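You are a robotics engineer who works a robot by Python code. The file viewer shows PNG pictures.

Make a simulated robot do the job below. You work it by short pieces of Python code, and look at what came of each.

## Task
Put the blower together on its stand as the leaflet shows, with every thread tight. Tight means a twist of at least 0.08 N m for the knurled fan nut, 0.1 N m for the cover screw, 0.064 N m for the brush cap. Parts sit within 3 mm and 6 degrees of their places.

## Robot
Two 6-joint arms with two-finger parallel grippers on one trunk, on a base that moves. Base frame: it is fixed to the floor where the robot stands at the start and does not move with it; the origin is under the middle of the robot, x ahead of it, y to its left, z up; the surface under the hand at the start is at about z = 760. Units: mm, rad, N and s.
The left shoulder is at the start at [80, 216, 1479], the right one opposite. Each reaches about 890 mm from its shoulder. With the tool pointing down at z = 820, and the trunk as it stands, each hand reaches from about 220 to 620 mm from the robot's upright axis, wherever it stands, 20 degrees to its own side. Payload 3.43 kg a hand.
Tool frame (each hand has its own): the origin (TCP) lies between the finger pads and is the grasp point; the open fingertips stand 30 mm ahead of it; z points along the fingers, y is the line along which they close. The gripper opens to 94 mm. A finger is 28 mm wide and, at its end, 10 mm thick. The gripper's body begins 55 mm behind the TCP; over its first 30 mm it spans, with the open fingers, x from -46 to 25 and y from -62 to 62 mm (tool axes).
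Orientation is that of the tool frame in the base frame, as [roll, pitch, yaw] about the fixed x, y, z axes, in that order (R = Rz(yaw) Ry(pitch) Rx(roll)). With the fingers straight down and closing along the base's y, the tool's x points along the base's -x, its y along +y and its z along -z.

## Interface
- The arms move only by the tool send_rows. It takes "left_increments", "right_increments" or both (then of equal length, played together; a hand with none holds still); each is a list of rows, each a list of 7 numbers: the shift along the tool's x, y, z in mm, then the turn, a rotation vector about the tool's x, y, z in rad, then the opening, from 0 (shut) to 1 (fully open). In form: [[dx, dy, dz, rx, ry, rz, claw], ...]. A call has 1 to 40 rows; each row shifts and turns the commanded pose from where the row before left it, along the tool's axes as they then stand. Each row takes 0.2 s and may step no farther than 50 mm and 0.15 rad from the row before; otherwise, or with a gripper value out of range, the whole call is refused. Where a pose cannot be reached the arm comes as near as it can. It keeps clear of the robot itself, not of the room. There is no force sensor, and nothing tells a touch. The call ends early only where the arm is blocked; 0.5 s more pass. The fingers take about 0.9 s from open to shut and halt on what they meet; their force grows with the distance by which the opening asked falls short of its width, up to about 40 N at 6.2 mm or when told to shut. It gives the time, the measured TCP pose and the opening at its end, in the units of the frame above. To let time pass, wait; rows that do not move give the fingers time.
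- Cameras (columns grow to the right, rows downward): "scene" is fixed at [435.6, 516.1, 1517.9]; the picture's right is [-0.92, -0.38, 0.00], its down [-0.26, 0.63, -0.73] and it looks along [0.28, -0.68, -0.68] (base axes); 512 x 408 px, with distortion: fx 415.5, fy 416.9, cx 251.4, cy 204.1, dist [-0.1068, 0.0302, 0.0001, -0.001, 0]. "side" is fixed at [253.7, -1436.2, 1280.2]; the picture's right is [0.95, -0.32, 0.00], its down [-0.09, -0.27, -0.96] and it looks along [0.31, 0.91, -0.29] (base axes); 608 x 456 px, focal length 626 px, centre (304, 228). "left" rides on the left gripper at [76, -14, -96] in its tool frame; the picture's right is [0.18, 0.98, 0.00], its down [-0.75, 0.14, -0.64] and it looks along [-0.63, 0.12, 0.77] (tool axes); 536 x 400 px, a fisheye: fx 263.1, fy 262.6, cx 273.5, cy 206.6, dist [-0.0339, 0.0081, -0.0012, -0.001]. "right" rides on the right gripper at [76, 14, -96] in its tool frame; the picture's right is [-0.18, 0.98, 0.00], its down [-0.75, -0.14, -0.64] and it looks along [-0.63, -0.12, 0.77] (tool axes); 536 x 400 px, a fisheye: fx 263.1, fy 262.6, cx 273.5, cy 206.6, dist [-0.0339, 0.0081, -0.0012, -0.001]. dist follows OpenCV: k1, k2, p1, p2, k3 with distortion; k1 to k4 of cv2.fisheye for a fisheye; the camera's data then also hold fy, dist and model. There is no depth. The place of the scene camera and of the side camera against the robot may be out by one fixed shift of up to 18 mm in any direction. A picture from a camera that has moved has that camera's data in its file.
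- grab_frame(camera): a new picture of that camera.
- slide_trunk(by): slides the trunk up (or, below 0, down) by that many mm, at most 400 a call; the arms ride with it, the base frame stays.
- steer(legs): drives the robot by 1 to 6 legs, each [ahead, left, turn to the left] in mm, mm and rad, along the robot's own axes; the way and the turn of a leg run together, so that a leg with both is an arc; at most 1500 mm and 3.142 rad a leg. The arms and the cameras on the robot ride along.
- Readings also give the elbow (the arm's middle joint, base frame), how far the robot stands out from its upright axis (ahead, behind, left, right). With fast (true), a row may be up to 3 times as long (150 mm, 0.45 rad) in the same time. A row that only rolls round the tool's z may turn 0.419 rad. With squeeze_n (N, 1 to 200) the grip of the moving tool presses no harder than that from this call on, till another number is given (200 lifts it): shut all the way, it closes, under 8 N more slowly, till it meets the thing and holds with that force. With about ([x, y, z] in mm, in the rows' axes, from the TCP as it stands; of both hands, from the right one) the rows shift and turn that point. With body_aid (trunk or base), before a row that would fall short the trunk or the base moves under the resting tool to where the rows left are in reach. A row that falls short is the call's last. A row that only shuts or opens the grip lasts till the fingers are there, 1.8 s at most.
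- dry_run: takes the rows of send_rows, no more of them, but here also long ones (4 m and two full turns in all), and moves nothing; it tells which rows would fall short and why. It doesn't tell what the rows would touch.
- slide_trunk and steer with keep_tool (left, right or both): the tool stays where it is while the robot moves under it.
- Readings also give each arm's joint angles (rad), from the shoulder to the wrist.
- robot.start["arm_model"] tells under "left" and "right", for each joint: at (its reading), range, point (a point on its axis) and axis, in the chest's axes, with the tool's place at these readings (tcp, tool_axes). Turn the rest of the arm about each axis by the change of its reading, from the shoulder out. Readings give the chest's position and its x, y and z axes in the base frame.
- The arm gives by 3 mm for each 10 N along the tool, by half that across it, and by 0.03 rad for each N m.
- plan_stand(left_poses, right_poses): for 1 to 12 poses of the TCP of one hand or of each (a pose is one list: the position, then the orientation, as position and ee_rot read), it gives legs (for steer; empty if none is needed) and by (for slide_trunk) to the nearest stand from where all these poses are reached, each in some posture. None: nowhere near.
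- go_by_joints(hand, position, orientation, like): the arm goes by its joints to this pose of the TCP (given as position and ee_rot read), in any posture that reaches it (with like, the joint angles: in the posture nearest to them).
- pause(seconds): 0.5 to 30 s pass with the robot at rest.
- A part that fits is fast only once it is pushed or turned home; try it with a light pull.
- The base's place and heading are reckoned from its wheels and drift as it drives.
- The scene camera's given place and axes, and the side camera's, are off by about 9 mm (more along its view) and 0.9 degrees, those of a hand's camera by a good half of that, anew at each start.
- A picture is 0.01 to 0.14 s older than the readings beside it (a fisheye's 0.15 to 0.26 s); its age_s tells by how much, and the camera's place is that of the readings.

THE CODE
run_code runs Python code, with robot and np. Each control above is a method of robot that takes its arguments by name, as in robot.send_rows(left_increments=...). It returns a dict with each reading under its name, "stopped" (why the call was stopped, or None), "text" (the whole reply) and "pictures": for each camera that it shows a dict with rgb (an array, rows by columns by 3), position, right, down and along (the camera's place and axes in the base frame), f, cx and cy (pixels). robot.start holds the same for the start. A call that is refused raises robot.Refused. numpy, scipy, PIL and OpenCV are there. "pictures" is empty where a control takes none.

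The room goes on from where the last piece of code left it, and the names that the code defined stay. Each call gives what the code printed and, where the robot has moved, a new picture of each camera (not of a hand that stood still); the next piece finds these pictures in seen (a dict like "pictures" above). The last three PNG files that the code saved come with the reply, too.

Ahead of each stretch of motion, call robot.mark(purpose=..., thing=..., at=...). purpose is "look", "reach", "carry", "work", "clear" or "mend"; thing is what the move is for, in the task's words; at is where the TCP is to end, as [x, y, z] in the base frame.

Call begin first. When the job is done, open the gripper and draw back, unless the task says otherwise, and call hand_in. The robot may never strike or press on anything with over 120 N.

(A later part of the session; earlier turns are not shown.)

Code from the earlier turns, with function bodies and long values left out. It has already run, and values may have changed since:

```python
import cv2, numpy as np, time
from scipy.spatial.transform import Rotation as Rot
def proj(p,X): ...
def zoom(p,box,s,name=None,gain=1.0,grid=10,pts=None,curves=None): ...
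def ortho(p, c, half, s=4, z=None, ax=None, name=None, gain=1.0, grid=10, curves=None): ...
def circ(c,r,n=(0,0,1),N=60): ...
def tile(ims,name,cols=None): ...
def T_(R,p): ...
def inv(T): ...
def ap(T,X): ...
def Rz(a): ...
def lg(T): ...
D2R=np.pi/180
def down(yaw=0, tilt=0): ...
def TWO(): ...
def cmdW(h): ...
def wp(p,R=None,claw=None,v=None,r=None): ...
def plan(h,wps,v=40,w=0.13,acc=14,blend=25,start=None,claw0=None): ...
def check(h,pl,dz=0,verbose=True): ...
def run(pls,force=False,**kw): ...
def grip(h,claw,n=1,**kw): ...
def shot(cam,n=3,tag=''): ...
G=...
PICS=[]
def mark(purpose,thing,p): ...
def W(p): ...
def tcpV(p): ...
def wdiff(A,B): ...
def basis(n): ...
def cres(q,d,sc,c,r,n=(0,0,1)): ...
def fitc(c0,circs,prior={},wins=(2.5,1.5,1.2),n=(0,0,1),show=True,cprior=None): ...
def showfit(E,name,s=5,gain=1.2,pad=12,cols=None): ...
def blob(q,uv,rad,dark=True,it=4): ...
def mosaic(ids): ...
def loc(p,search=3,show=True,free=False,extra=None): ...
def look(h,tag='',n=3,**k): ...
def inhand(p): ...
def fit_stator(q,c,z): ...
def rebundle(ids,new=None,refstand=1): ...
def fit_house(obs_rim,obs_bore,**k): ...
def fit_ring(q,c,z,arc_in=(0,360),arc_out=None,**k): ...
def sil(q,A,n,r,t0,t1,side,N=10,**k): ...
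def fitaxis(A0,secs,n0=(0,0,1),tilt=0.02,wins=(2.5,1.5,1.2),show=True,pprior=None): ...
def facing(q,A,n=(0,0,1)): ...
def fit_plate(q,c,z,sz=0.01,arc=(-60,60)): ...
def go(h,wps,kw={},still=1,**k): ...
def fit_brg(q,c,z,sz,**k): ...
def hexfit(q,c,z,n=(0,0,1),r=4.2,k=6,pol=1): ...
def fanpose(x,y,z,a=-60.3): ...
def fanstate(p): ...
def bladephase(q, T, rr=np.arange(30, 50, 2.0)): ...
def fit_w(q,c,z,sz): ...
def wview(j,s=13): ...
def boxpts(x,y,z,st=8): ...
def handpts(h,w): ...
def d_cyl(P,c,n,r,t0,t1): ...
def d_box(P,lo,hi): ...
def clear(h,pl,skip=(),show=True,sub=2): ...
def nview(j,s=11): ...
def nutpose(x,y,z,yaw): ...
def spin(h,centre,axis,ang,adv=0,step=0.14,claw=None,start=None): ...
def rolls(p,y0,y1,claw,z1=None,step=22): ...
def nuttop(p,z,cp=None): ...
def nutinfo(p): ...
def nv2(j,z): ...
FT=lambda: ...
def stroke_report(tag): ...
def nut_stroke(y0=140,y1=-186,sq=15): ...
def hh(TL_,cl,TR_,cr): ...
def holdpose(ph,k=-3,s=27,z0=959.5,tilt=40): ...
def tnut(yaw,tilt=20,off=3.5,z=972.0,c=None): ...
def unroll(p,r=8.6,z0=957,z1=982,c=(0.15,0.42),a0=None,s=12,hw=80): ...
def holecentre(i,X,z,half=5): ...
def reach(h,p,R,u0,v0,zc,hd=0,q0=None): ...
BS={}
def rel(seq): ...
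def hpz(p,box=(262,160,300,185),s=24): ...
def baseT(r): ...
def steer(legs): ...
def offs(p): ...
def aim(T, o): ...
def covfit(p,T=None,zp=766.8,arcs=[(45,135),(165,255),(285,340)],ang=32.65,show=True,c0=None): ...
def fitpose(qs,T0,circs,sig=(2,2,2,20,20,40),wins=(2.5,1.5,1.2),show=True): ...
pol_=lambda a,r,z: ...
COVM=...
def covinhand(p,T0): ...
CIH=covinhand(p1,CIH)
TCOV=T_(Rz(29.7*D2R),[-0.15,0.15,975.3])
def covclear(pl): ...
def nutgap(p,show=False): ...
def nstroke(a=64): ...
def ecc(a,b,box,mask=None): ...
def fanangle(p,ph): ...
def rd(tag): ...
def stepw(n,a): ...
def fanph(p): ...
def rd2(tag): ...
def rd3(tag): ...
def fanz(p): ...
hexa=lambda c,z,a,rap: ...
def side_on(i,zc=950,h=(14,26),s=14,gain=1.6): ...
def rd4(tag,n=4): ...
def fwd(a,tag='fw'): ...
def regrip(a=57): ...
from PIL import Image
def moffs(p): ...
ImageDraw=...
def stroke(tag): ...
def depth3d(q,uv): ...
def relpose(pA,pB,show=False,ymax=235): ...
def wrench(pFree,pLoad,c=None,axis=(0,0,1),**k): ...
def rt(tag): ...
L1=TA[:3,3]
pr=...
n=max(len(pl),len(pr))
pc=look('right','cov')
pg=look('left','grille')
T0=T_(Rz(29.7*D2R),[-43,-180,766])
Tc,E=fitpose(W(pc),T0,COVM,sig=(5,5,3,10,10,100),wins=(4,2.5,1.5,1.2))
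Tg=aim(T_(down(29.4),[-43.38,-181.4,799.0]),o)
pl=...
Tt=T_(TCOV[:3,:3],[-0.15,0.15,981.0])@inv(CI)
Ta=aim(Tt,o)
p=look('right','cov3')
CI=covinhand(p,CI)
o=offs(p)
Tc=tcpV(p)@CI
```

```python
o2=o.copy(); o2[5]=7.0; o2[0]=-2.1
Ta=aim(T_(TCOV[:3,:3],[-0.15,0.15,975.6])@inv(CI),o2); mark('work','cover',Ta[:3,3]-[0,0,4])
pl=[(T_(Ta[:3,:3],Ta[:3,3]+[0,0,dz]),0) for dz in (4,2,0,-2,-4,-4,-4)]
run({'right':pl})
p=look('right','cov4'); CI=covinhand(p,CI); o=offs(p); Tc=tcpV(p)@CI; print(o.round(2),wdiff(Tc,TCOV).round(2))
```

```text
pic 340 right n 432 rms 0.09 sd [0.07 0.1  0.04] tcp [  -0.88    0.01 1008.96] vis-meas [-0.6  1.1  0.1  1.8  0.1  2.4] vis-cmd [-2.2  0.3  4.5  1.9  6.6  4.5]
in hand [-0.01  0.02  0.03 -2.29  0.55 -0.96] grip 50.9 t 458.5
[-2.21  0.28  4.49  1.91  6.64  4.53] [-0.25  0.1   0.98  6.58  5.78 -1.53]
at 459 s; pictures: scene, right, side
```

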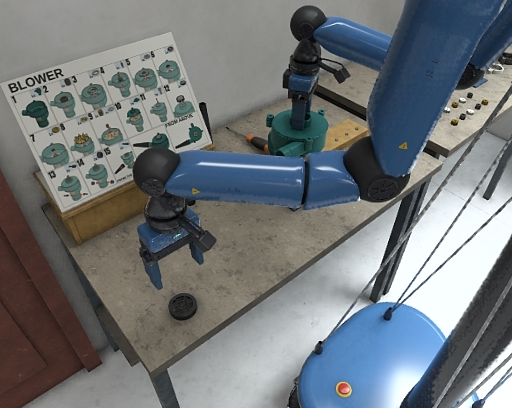

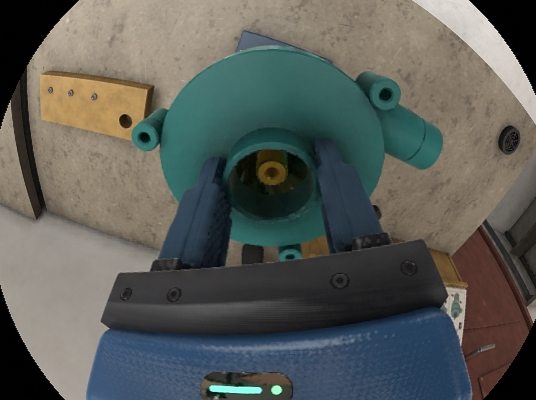

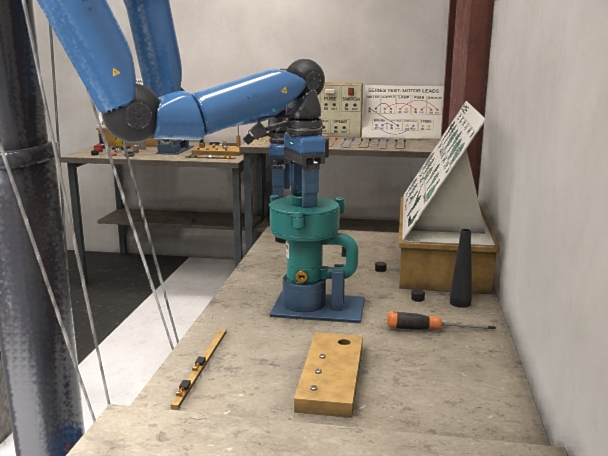

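```python
PI={p['id']:p for p in PICS}
SC0=[(67,-249),(67,-298),(66,-348)]
ims=[]
for i in (336,340,27,29,30):
    q=W(PI[i]); print(i,PI[i]['cam'],np.round(q['position']))
    for c in SC0:
        ims.append(ortho(q,[c[0],c[1],785],12,14,grid=5))
tile(ims,'scr.png',cols=3)
```

```text
336 right [-119. -205.  949.]
340 right [ -76.  -24. 1107.]
27 right [  -4. -212. 1033.]
29 right [   2. -209.  988.]
30 right [   2. -209.  988.]
at 459 s; pictures: scr.png
```

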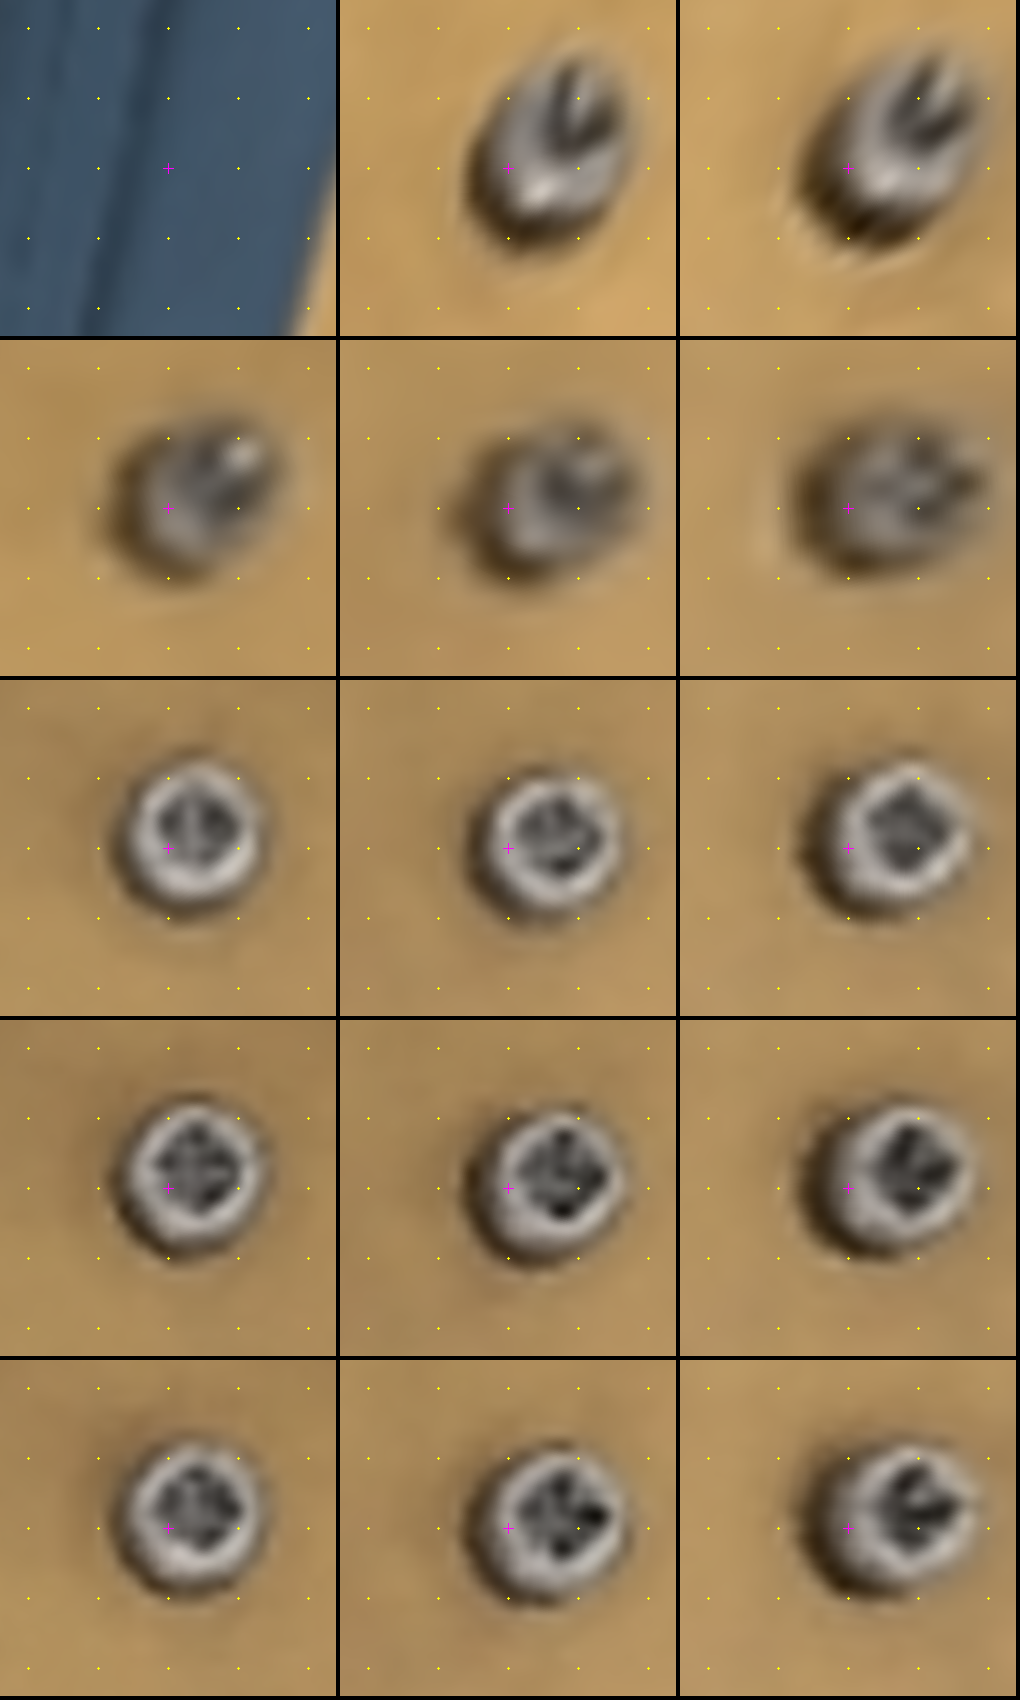

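```python
print(G['r']["right joints allow a turn about the tool's z of"] if "right joints allow a turn about the tool's z of" in G['r'] else G['r']['text'])
print([j['range'] for j in robot.start['arm_model']['right']['joints']] if 'joints' in robot.start['arm_model']['right'] else robot.start['arm_model']['right'])
ch=ap(TWO(),G['r']['chest position']); print(ch,BS)
for nm,P in [('s1',[67,-250,815]),('s3',[66.5,-350,815]),('b1',[-65.7,38.65,1013]),('b2',[66,37.5,1013]),('b3',[-0.3,-76.3,1013]),('b1h',[-65.7,38.65,1045])]:
    print(nm,[reach('right',P,down(y),ch[0],ch[1],ch[2],q0=[-0.2,0,0,1.4,0,-1.4,(y-45)*D2R]) for y in (0,)])
```

```text
[2.793, -2.967]
{'at': [0.61575, 0.04608, 0.0, 1.91515, -0.00017, -1.96123, -0.61575], 'range': [[-1.8675, 1.8675], [-1.15192, 2.16421], [0.0, 0.0], [0.03491, 2.56563], [-2.86234, 2.86234], [-2.00713, 2.00713], [-3.00197, 3.00197]], 'point': [[79.6, -215.5, 102.1], [79.6, -215.5, 0.2], [83.8, -218.4, -108.4], [123.6, -246.5, -360.1], [211.8, -309.0, -355.6], [374.7, -424.3, -273.4], [374.8, -424.3, -343.4]], 'axis': [[0.0002, -0.0001, -1.0], [-0.5776, -0.8163, -0.0001], [0.0, 0.0, 0.0], [-0.5776, -0.8163, -0.0001], [0.7548, -0.5341, 0.3809], [-0.5776, -0.8163, 0.0], [0.0002, -0.0002, -1.0]], 'slides': [False, False, False, False, False, False, False], 'tcp': [374.8, -424.3, -478.4], 'tool_axes': [[-1.0, 0.0, -0.0002], [0.0, 1.0, -0.0002], [0.0002, -0.0002, -1.0]]}
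[-450.55  -41.8  1504.38] {'b1': array([-65.66,  38.65, 973.17]), 'b2': array([ 65.99,  37.51, 972.81]), 'b3': array([ -0.28, -76.29, 972.29])}
s1 [(np.float64(0.0), 0.79, 3, array([-0.02,  0.35,  0.  ,  0.82, -0.  , -1.17,  0.02]))]
s3 [(np.float64(0.0), 0.72, 3, array([ 0.21,  0.39,  0.  ,  0.76, -0.  , -1.15, -0.21]))]
b1 [(np.float64(0.0), 0.13, 5, array([-0.77,  0.21,  0.  ,  1.67,  0.  , -1.88,  0.77]))]
b2 [(np.float64(0.0), 0.28, 5, array([-0.59,  0.5 ,  0.  ,  1.22,  0.  , -1.73,  0.59]))]
b3 [(np.float64(0.0), 0.12, 5, array([-0.45,  0.17,  0.  ,  1.71,  0.  , -1.89,  0.45]))]
b1h [(np.float64(0.0), 0.04, 5, array([-0.77,  0.23,  0.  ,  1.74,  0.  , -1.97,  0.77]))]
at 459 s; pictures: none, as the robot has not moved
```

```python
TCS=Tc.copy(); print([ap(TCS,c[0]).round(2) for c in COVM[2:]])
T=cmdW('right'); P=T[:3,3].copy(); R=T[:3,:3]
mark('clear','cover',P+[0,0,36])
run({'right':[(T_(R,P+[0,0,2.2]),0),(T_(R,P+[0,0,4.4]),0)]}); grip('right',0.66,1)
S1=np.array([67.3,-250.3,788.5])
mark('reach','cover screw',[S1[0],S1[1],836])
pl=plan('right',[wp(P+[0,0,36],R,0.66,v=16),wp([30,-150,1030],down(80),0.4),wp([62,-245,900],down(138),0.25),wp([S1[0]+1.5,S1[1]+0.5,836],down(150),0.25)],v=36,w=0.145,blend=40)
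print(len(pl)); clear('right',pl)
run({'right':pl+[pl[-1]]*2})
p=look('right','s1h',n=5); zoom(p,(200,90,340,200),10,'z.png',gain=1.2)
```

```text
[array([ 65.71,  37.77, 982.15]), array([-65.92,  38.66, 982.91]), array([ -0.88, -75.78, 981.78])]
19
right clearance {'volute': (19.3, 0), 'bosses': (29.3, 0), 'outlet': (26.5, 0), 'block': (22.0, 18)}
pic 341 right n 135 rms 0.1 sd [0.13 0.11 0.08] tcp [  67.42 -249.7   835.92] vis-meas [0.1 2.3 0.5 0.4 0.5 0.4] vis-cmd [-1.4  0.1 -0.1  1.3  5.9  9.7]
at 465 s; pictures: scene, right, side, z.png
```

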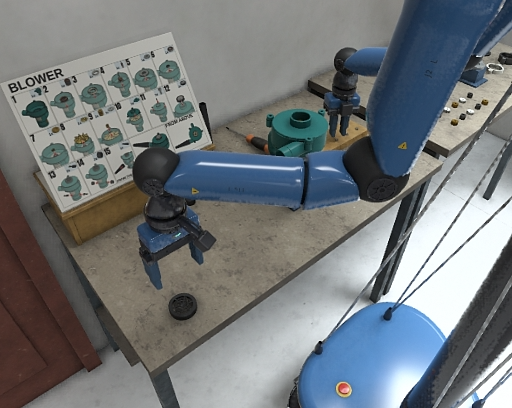

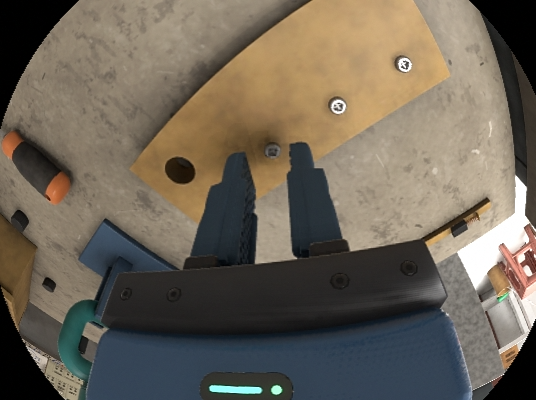

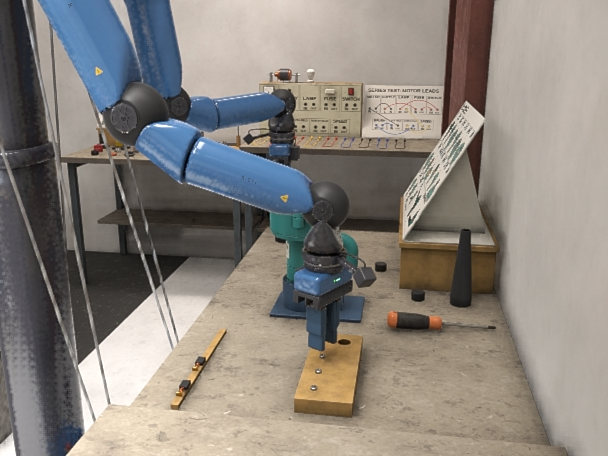

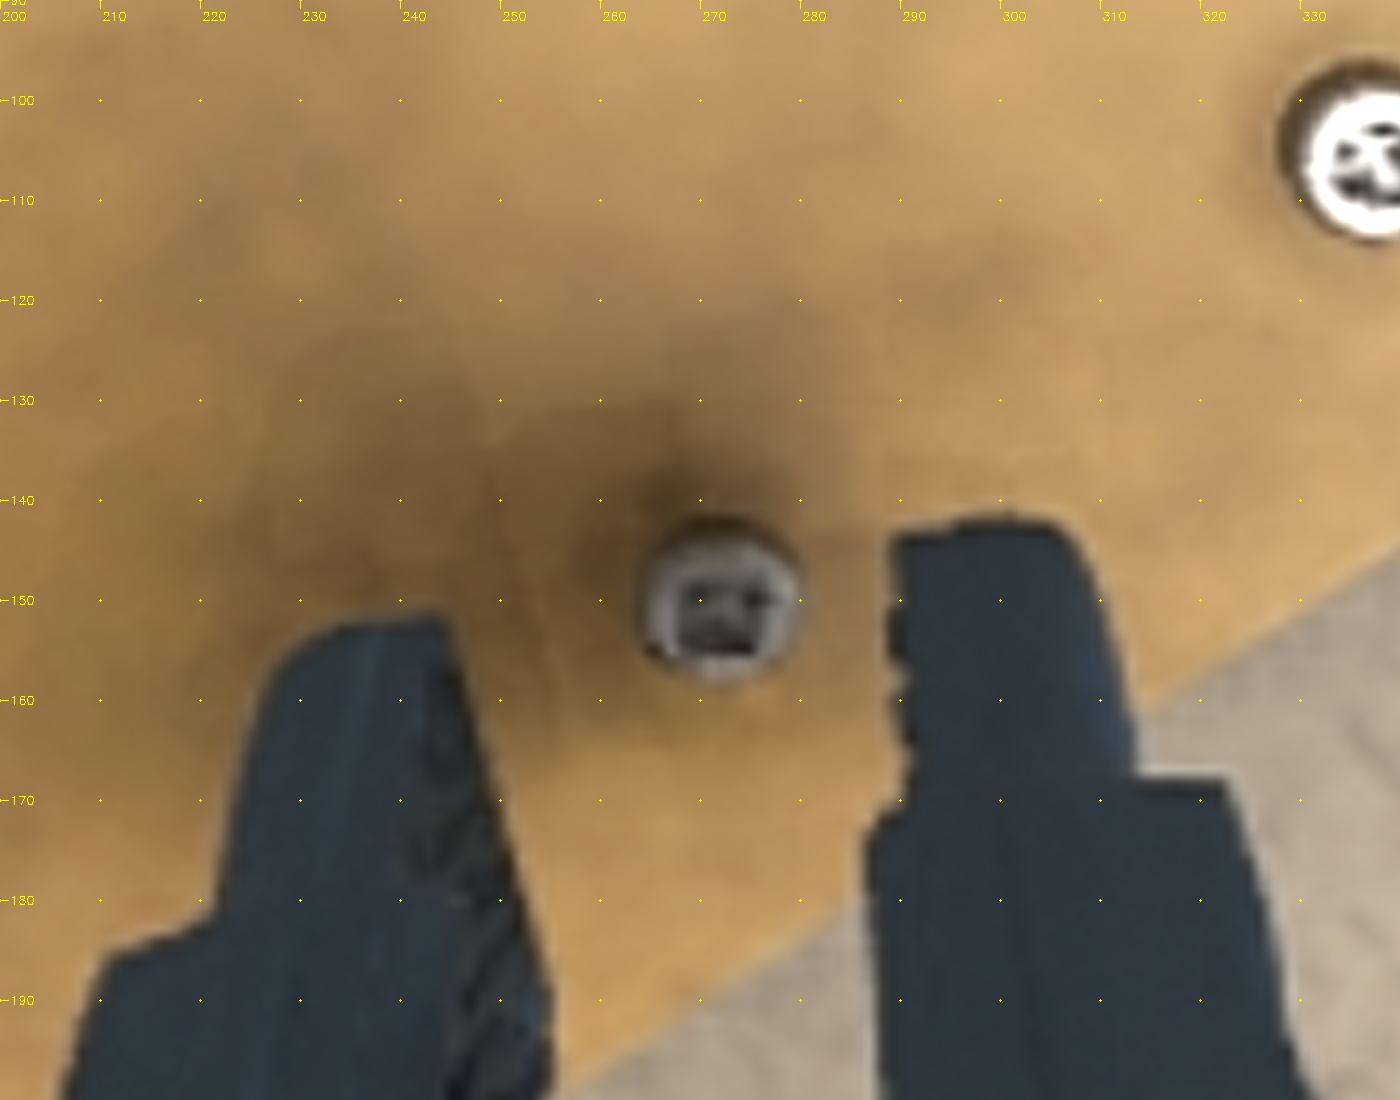

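```python
PI={p['id']:p for p in PICS}
ims=[]; SC0=[(67.3,-250.3),(66.9,-300.3),(66.5,-350.3)]
for i in (341,29,336):
    q=W(PI[i])
    for c in SC0:
        ims.append(ortho(q,[c[0],c[1],788.5],9,18,grid=2,curves=[circ([c[0],c[1],788.5],4.5)]))
    ims.append(ortho(q,[90,-190,784],18,9,grid=5))
tile(ims,'scr.png',cols=4)
```

```text
at 465 s; pictures: scr.png
```

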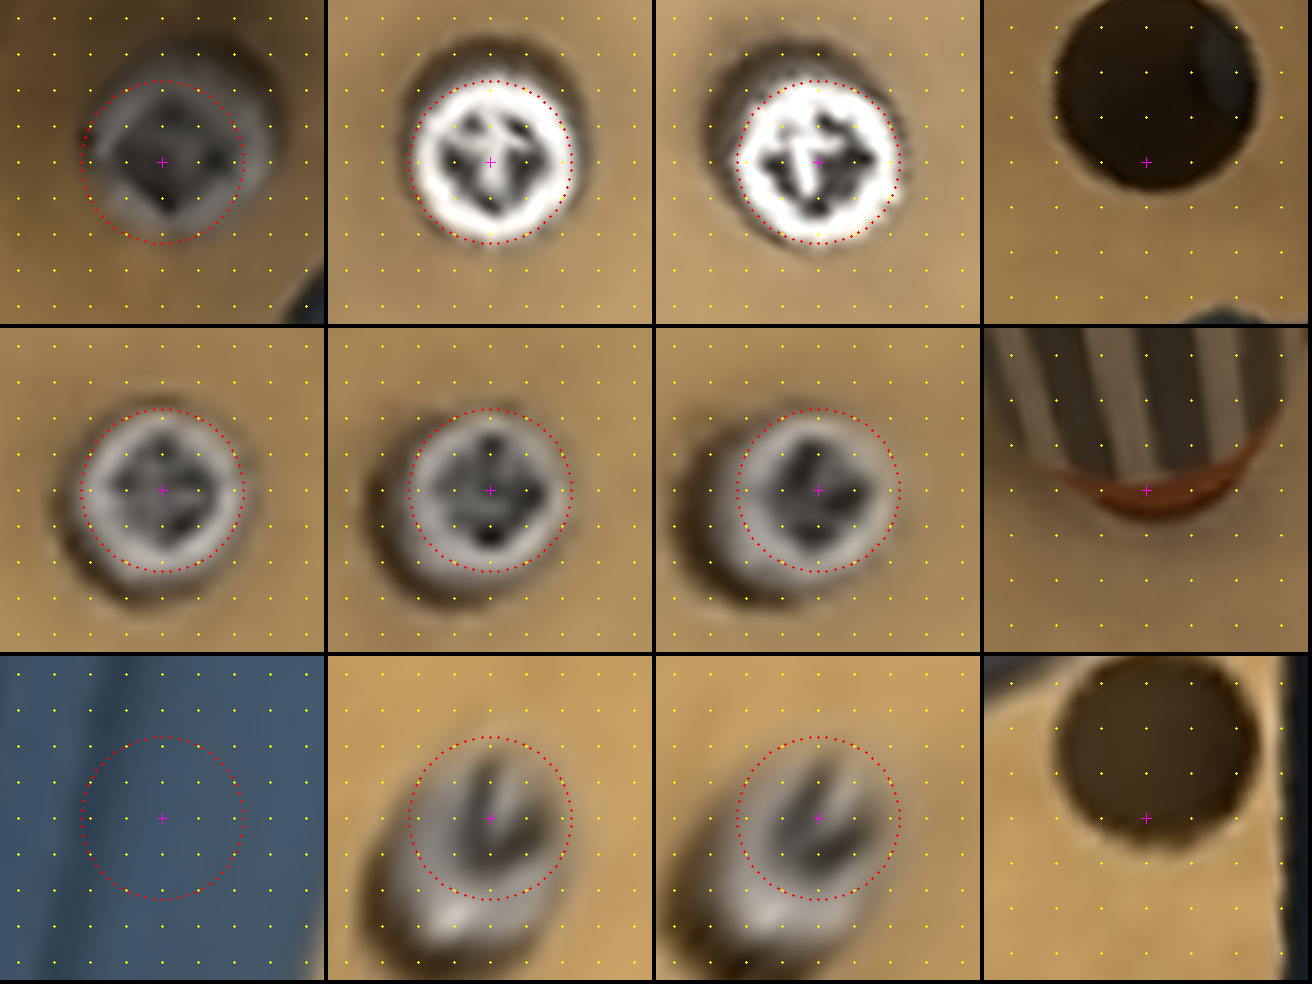

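```python
o=offs(p); Tg=aim(T_(down(150),[67.4,-250.5,814.6]),o); mark('reach','cover screw',Tg[:3,3])
go('right',[wp(Tg[:3,3],Tg[:3,:3],0.2)],v=10,still=2)
p1=look('right','s1d'); 
grip('right',0,1,squeeze_n=200); print(G['r']['right_grip_width'])
p2=look('right','s1g'); 
tile([zoom(x,(230,130,320,210),10,gain=1.8) for x in (p1,p2)],'z.png')
```

```text
pic 342 right n 119 rms 0.09 sd [0.14 0.1  0.08] tcp [  67.15 -251.14  814.28] vis-meas [-0.5  1.4  0.3  1.7  1.1  2.5] vis-cmd [-1.6 -0.5 -0.4  1.3  3.5 12.5]
9.2
pic 343 right n 123 rms 0.11 sd [0.13 0.1  0.08] tcp [  67.58 -251.11  814.89] vis-meas [-1.6  0.1 -1.1  2.4  1.1  2.4] vis-cmd [-1.2 -0.5  0.2  1.   4.1 12.4]
at 467 s; pictures: scene, right, side, z.png
```

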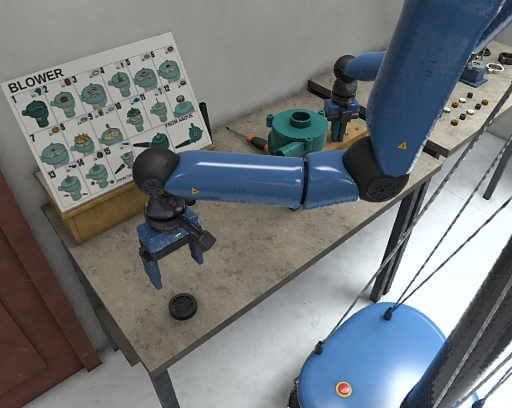

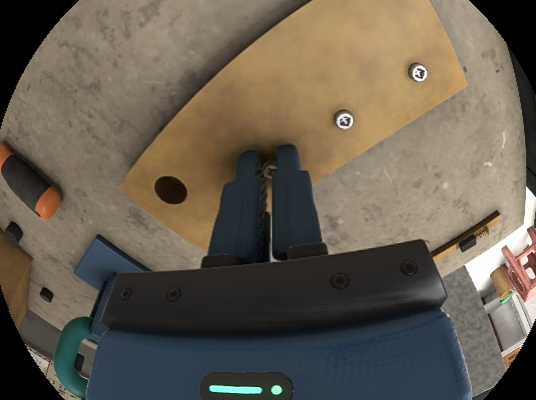

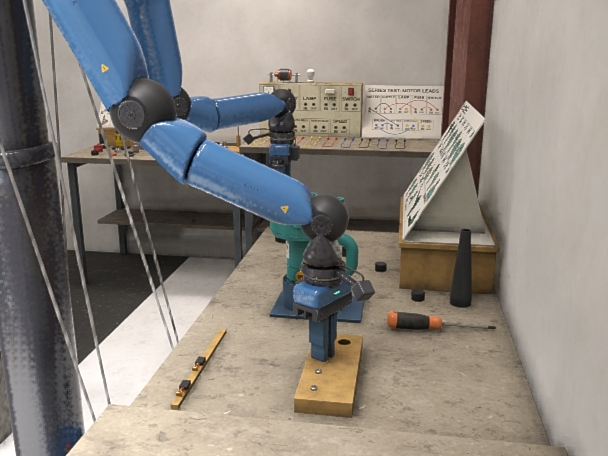

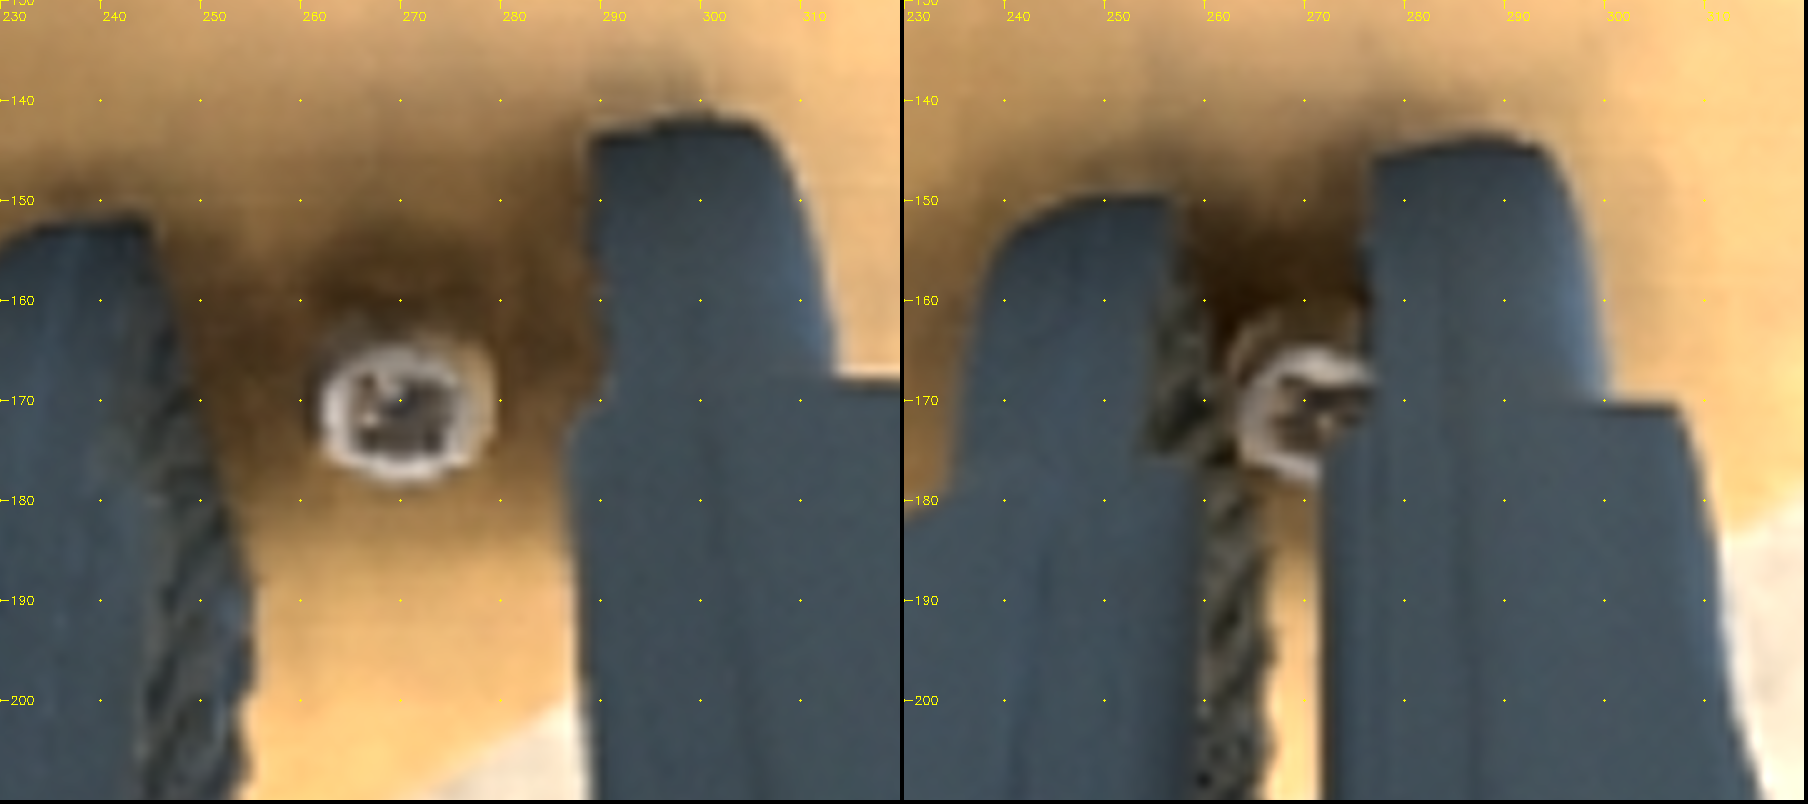

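```python
LUG={'b2':ap(TCS,COVM[2][0]),'b1':ap(TCS,COVM[3][0]),'b3':ap(TCS,COVM[4][0])}
HOLE={k:np.r_[(LUG[k][:2]+BS[k][:2])/2,LUG[k][2]] for k in LUG}; print(HOLE)
T=cmdW('right'); P=T[:3,3].copy(); R=T[:3,:3]
H=HOLE['b3']; mark('carry','cover screw',[H[0]+1.5,H[1],1042])
pl=plan('right',[wp(P+[0,0,28],R,0,v=9),wp(P+[0,0,60],R,0)],v=30,blend=5)
run({'right':pl+[pl[-1]]})
p3=look('right','s1up',n=5); print(G['r']['right_grip_width'])
qh=inhand(p3)
zoom(qh,(240,125,300,195),14,'z.png',gain=1.6,curves=[circ([0,0,z],r) for z,r in ((26,4.6),(30.5,5),(40,2.5),(50,2.5))])
```

```text
{'b2': array([ 65.85,  37.64, 982.15]), 'b1': array([-65.79,  38.66, 982.91]), 'b3': array([ -0.58, -76.04, 981.78])}
pic 344 right n 150 rms 0.11 sd [0.14 0.13 0.09] tcp [  66.83 -250.54  870.82] vis-meas [-0.6  1.2 -3.   1.5  1.   2.1] vis-cmd [-1.9  0.1 -3.9  1.1  3.4 12.2]
9.1
Traceback (most recent call last):
  File "code182", line 9, in <module>
    zoom(qh,(240,125,300,195),14,'z.png',gain=1.6,curves=[circ([0,0,z],r) for z,r in ((26,4.6),(30.5,5),(40,2.5),(50,2.5))])
    ~~~~^^^^^^^^^^^^^^^^^^^^^^^^^^^^^^^^^^^^^^^^^^^^^^^^^^^^^^^^^^^^^^^^^^^^^^^^^^^^^^^^^^^^^^^^^^^^^^^^^^^^^^^^^^^^^^^^^^^^
ValueError: too many values to unpack (expected 2)
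at 468 s; pictures: scene, right, side
```

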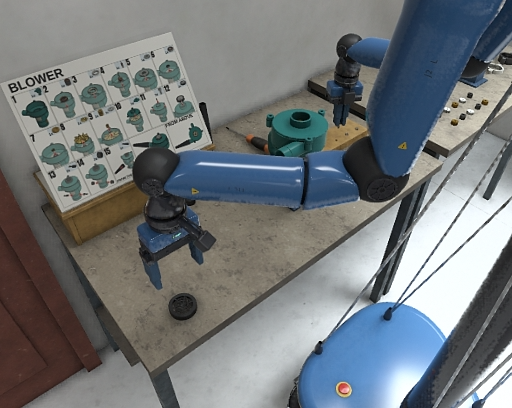

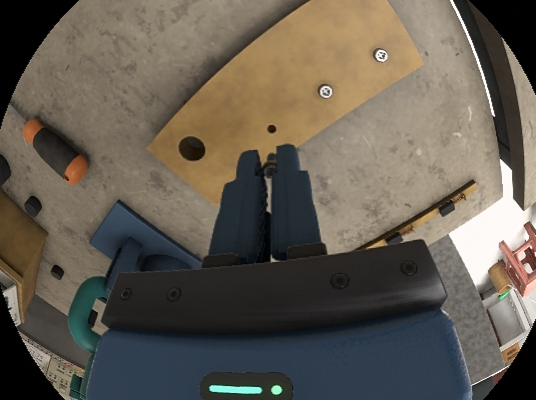

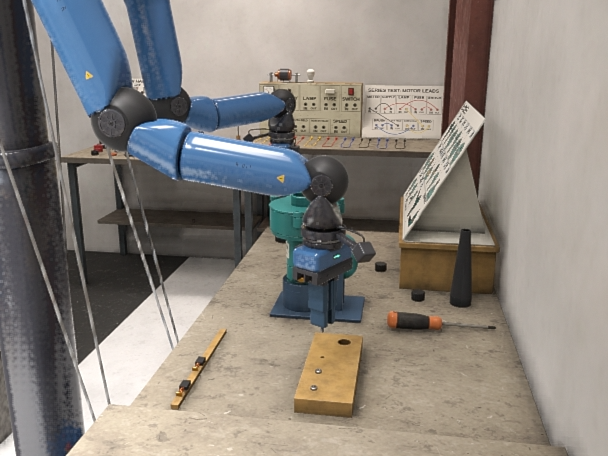

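```python
p3=look('right','s1up',n=8); qh=inhand(p3)
def ov(q,box,s,cs,gain=1.6,pts=()):
    im=Image.fromarray(np.clip(q['f32'][box[1]:box[3],box[0]:box[2]]*gain,0,255).astype(np.uint8)).resize(((box[2]-box[0])*s,(box[3]-box[1])*s),Image.BICUBIC); d=ImageDraw.Draw(im)
    cols=[(255,0,0),(0,255,0),(0,200,255),(255,255,0),(255,0,255),(255,128,0)]
    for k,c in enumerate(cs):
        for u in np.array(proj(q,c)).reshape(-1,2):
            x,y=(u[0]-box[0]+0.5)*s,(u[1]-box[1]+0.5)*s; d.ellipse([x-1,y-1,x+1,y+1],fill=cols[k%6])
    return np.array(im)
a=ov(qh,(250,135,295,190),18,[],gain=2.2); b=ov(qh,(250,135,295,190),18,[circ([0,0,z],r,N=30) for z,r in ((26,4.6),(30.5,5),(42,2.5),(46,2.5))],gain=2.2)
ps=shot('side',n=8); qs=W(ps)
c=ov(qs,(300,305,345,360),18,[ap(tcpV(p3),np.array([[0,0,z] for z in (30,35,40,45,50)]))],gain=1.2)
tile([a,b],'z.png'); Image.fromarray(c).save('z2.png')
print(ap(inv(tcpV(p2)),[67.4,-250.5,788.5]))
```

```text
pic 345 right n 151 rms 0.11 sd [0.14 0.13 0.09] tcp [  66.83 -250.53  870.82] vis-meas [-0.6  1.3 -3.   1.4  1.   2.2] vis-cmd [-1.9  0.1 -3.9  1.   3.4 12.2]
[-0.51 -0.42 26.39]
at 468 s; pictures: z.png, z2.png
```

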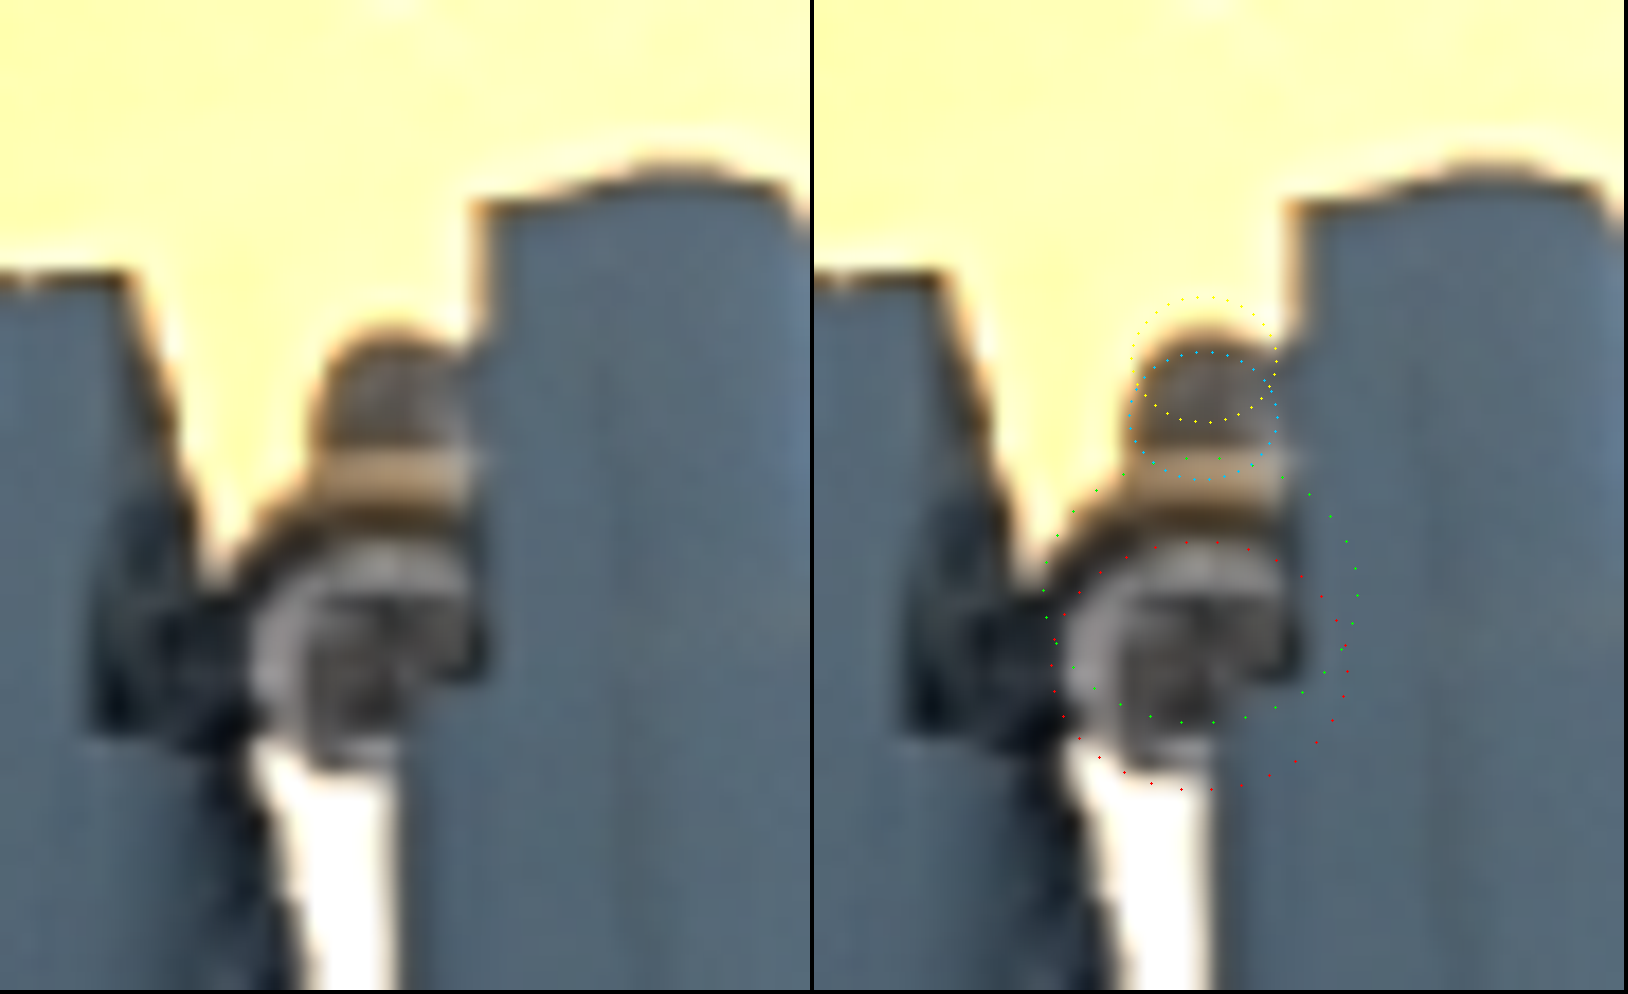

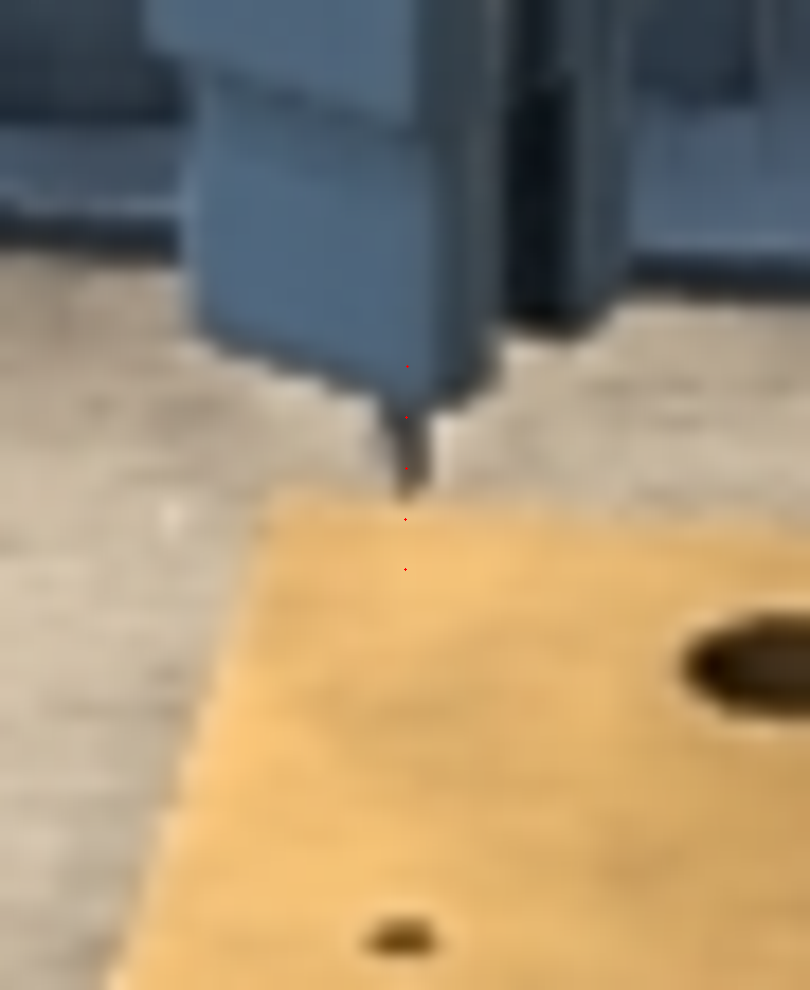

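```python
SIH=np.array([-0.3,0,43.5])  # screw tip in the tool frame
def tscrew(H,yaw,ztip): R=down(yaw); return T_(R,np.r_[H[:2],ztip]-R@SIH)
o=np.array([-1.7,0,0,1,4,8]); Ta=aim(tscrew(H,184,H[2]+4),o)
pl=plan('right',[wp([40,-175,1025],down(170),0),wp(Ta[:3,3]+[2,-8,12],down(183),0),wp(Ta[:3,3],Ta[:3,:3],0,v=10)],v=36,blend=25)
clear('right',pl); 
for T,c in pl: print(T[:3,3].round(0),end=' ')
run({'right':pl+[pl[-1]]*3})
p=look('right','s1ov',n=6); o=offs(p); print(ap(tcpV(p),SIH)-H)
q=W(p); a=ov(q,(240,125,305,190),14,[],gain=2.0); b=ov(q,(240,125,305,190),14,[circ(H,3.2,N=30),circ(H,8,N=40),circ(ap(tcpV(p),SIH),2.4,N=30)],gain=2.0); tile([a,b],'z.png')
```

```text
right clearance {'bosses': (27.2, 11), 'volute': (27.2, 11)}
[  68. -248.  881.] [  64. -239.  897.] [  59. -226.  924.] [  54. -211.  954.] [  48. -196.  983.] [  42. -181. 1012.] [  33. -157. 1028.] [  21. -127. 1034.] [  10. -100. 1038.] [   4.  -86. 1040.] [   2.  -79. 1034.] [   1.  -76. 1029.] pic 347 right n 227 rms 0.07 sd [0.14 0.17 0.14] tcp [  -0.71  -76.93 1029.43] vis-meas [-1.7  0.9  0.7 -0.2  2.1  0.8] vis-cmd [-2.1 -0.9  0.1 -3.4  3.3  5.7]
[-0.4  -1.1   4.15]
at 471 s; pictures: scene, right, side, z.png
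```

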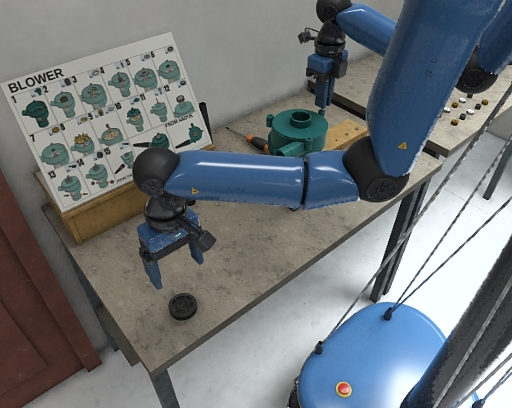

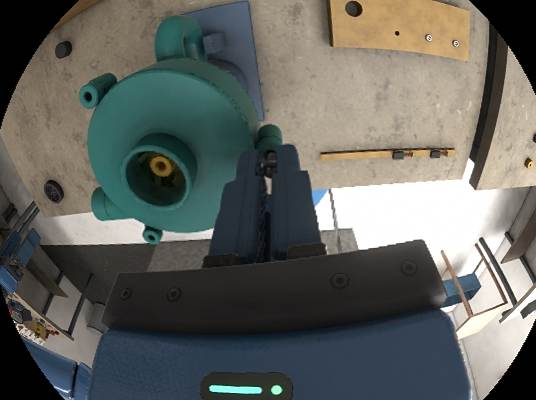

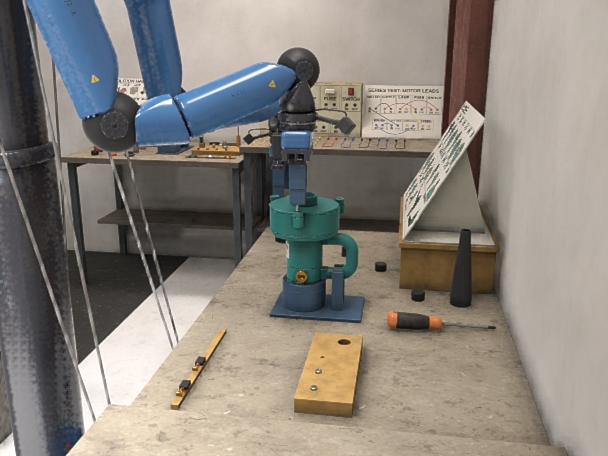

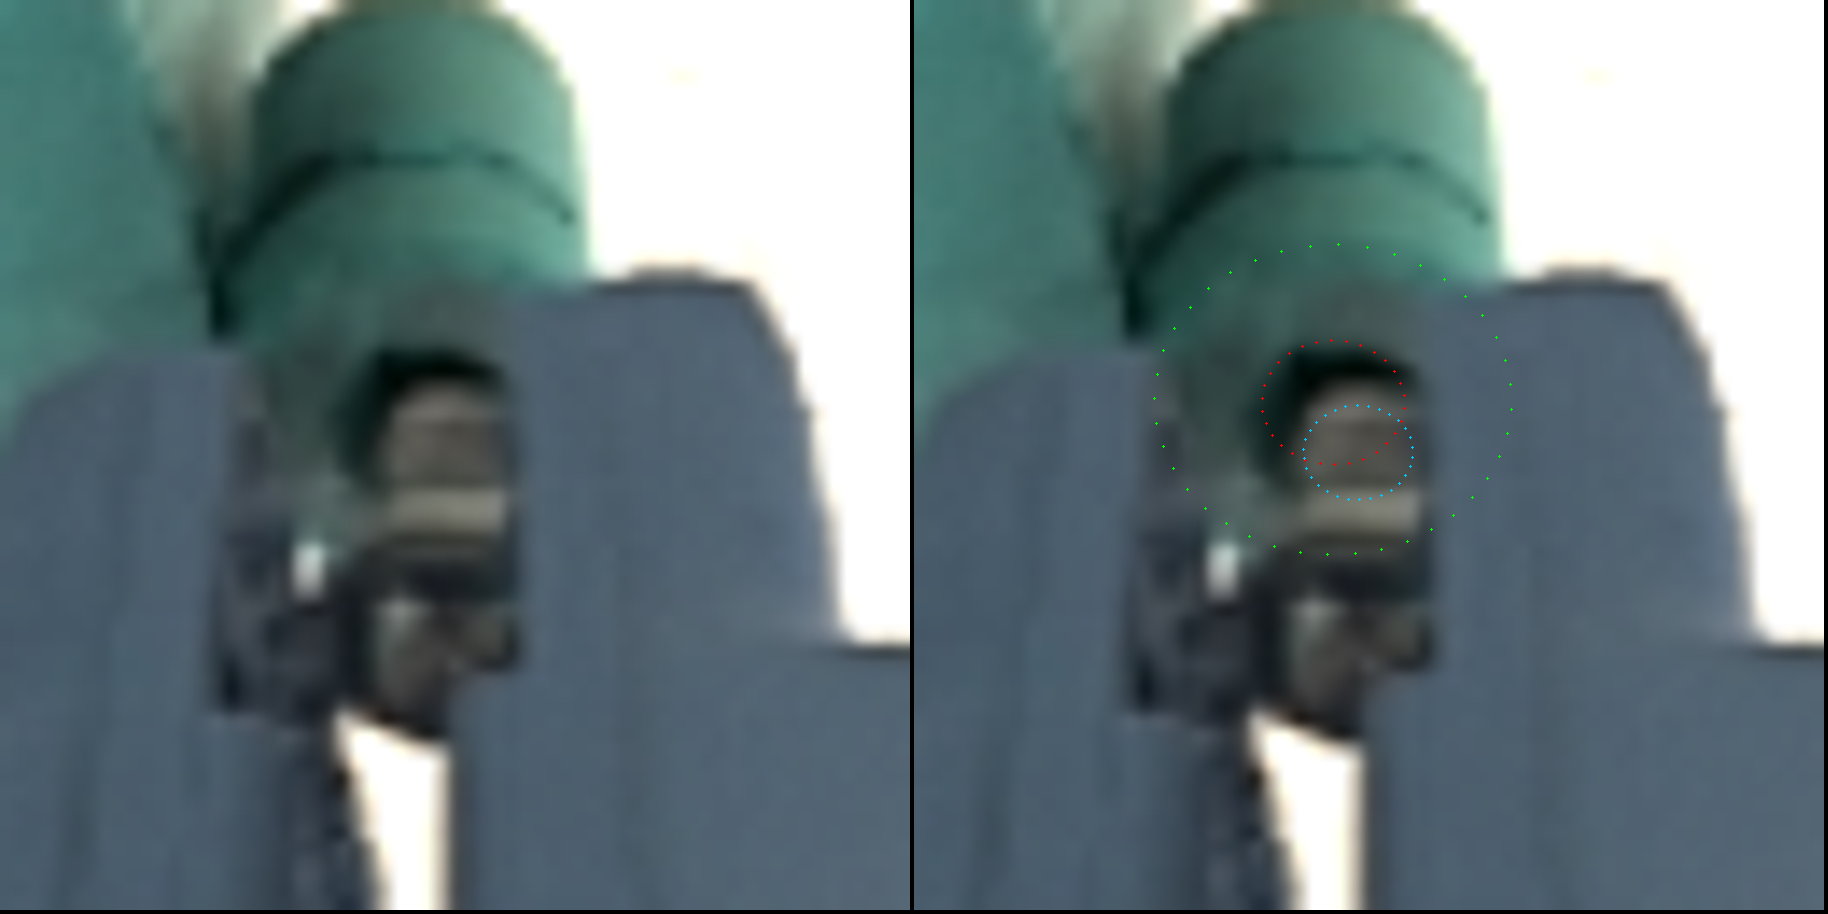

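```python
print([(np.round(c[0],2),c[1:]) for c in COVM])
def covm(q,skip):
    C=ap(inv(TCS),q['position']); az=np.degrees(np.arctan2(C[1],C[0]))
    m=[(COVM[1][0],COVM[1][1],(0,360),COVM[1][3],COVM[1][4])]
    m+=[(c[0],c[1],(0,360),c[3],c[4]) for k,c in zip(('b2','b1','b3'),COVM[2:]) if k!=skip]
    return m
Tq,E=fitpose(q,TCS,covm(q,'b3'),sig=(2,2,0.5,3,3,10),wins=(2,1.5,1.2)); showfit(E,'z.png',s=6)
print(ap(Tq,COVM[4][0])-LUG['b3'], wdiff(Tq,TCS).round(2))
```

```text
[(array([0, 0, 0]), (67.76, [(135, 225), (255, 285), (75, 105)], -1, (-1, 0.6, 0.4))), (array([ 0. ,  0. , 19.5]), (22.0, [(125, 235), (-55, 55)], 1, None)), (array([76.,  0.,  6.]), (3.45, (0, 360), 1, None)), (array([-38.  ,  65.82,   6.  ]), (3.45, (0, 360), 1, None)), (array([-38.  , -65.82,   6.  ]), (3.45, (0, 360), 1, None))]
pose [ -0.59  -0.48 976.5 ] dx [ -0.53  -0.54   0.22 -10.81   0.91  -3.28] sd [0.03 0.1  0.11 1.19 1.08 0.81] [(68, 0.15), (36, 0.22), (36, 0.16)]
[-0.47 -0.67  0.97] [-0.19 -0.73  0.22 -9.86 -4.53 -3.25]
at 471 s; pictures: z.png
```

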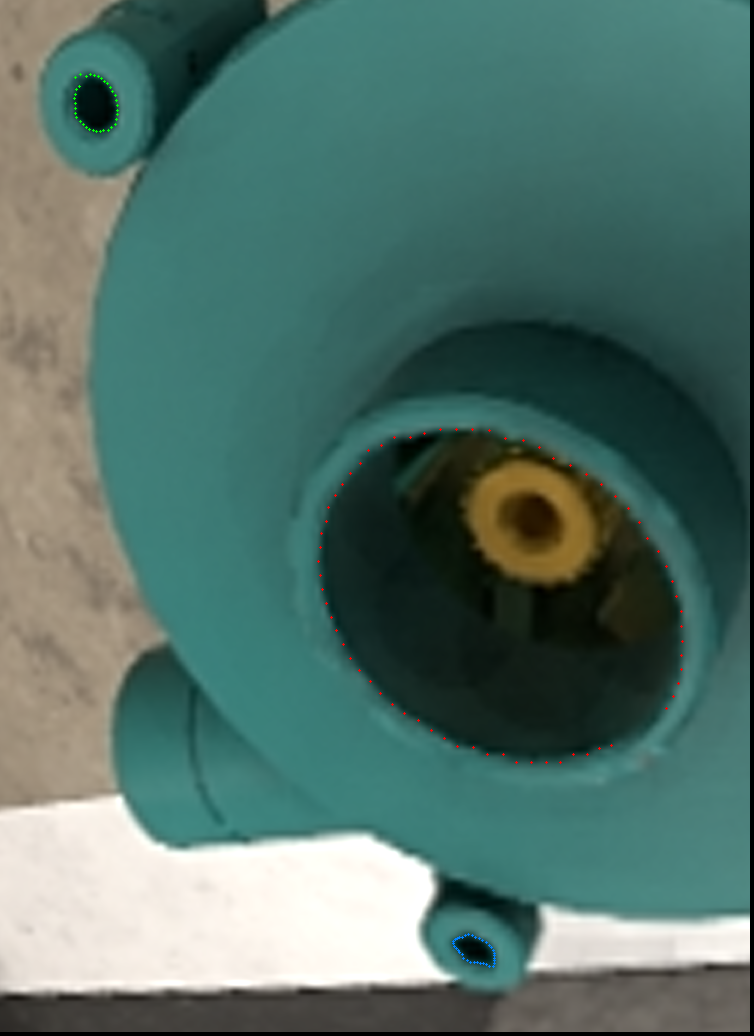

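```python
SIH=np.array([-0.3,0,44.5]); T=cmdW('right'); P=T[:3,3]+[-0.1,0.7,0]; R=Rot.from_rotvec([0.003,0,0]).as_matrix()@T[:3,:3]
mark('carry','cover screw',P-[0,0,13])
run({'right':[(T_(R,P-[0,0,d]),0) for d in (1,3,6,9,11.5,13,13,13)]})
p=look('right','s1in',n=6); o=offs(p); print(ap(tcpV(p),SIH)-H, G['r']['right_grip_width'])
q=W(p); a=ov(q,(240,125,305,190),14,[],gain=2.0); b=ov(q,(240,125,305,190),14,[circ(H,3.2,N=30),circ(H,8,N=40),circ(ap(tcpV(p),[-0.3,0,26.2]),4.6,N=30)],gain=2.0); tile([a,b],'z.png')
```

```text
pic 348 right n 218 rms 0.07 sd [0.13 0.16 0.13] tcp [  -1.31  -75.97 1017.91] vis-meas [-1.   0.  -0.1  1.3  1.8  1.4] vis-cmd [-2.6 -0.7  1.6 -0.2 -2.7  5.3]
[-0.73  0.13 -8.38] 9.1
at 473 s; pictures: scene, right, side, z.png
```

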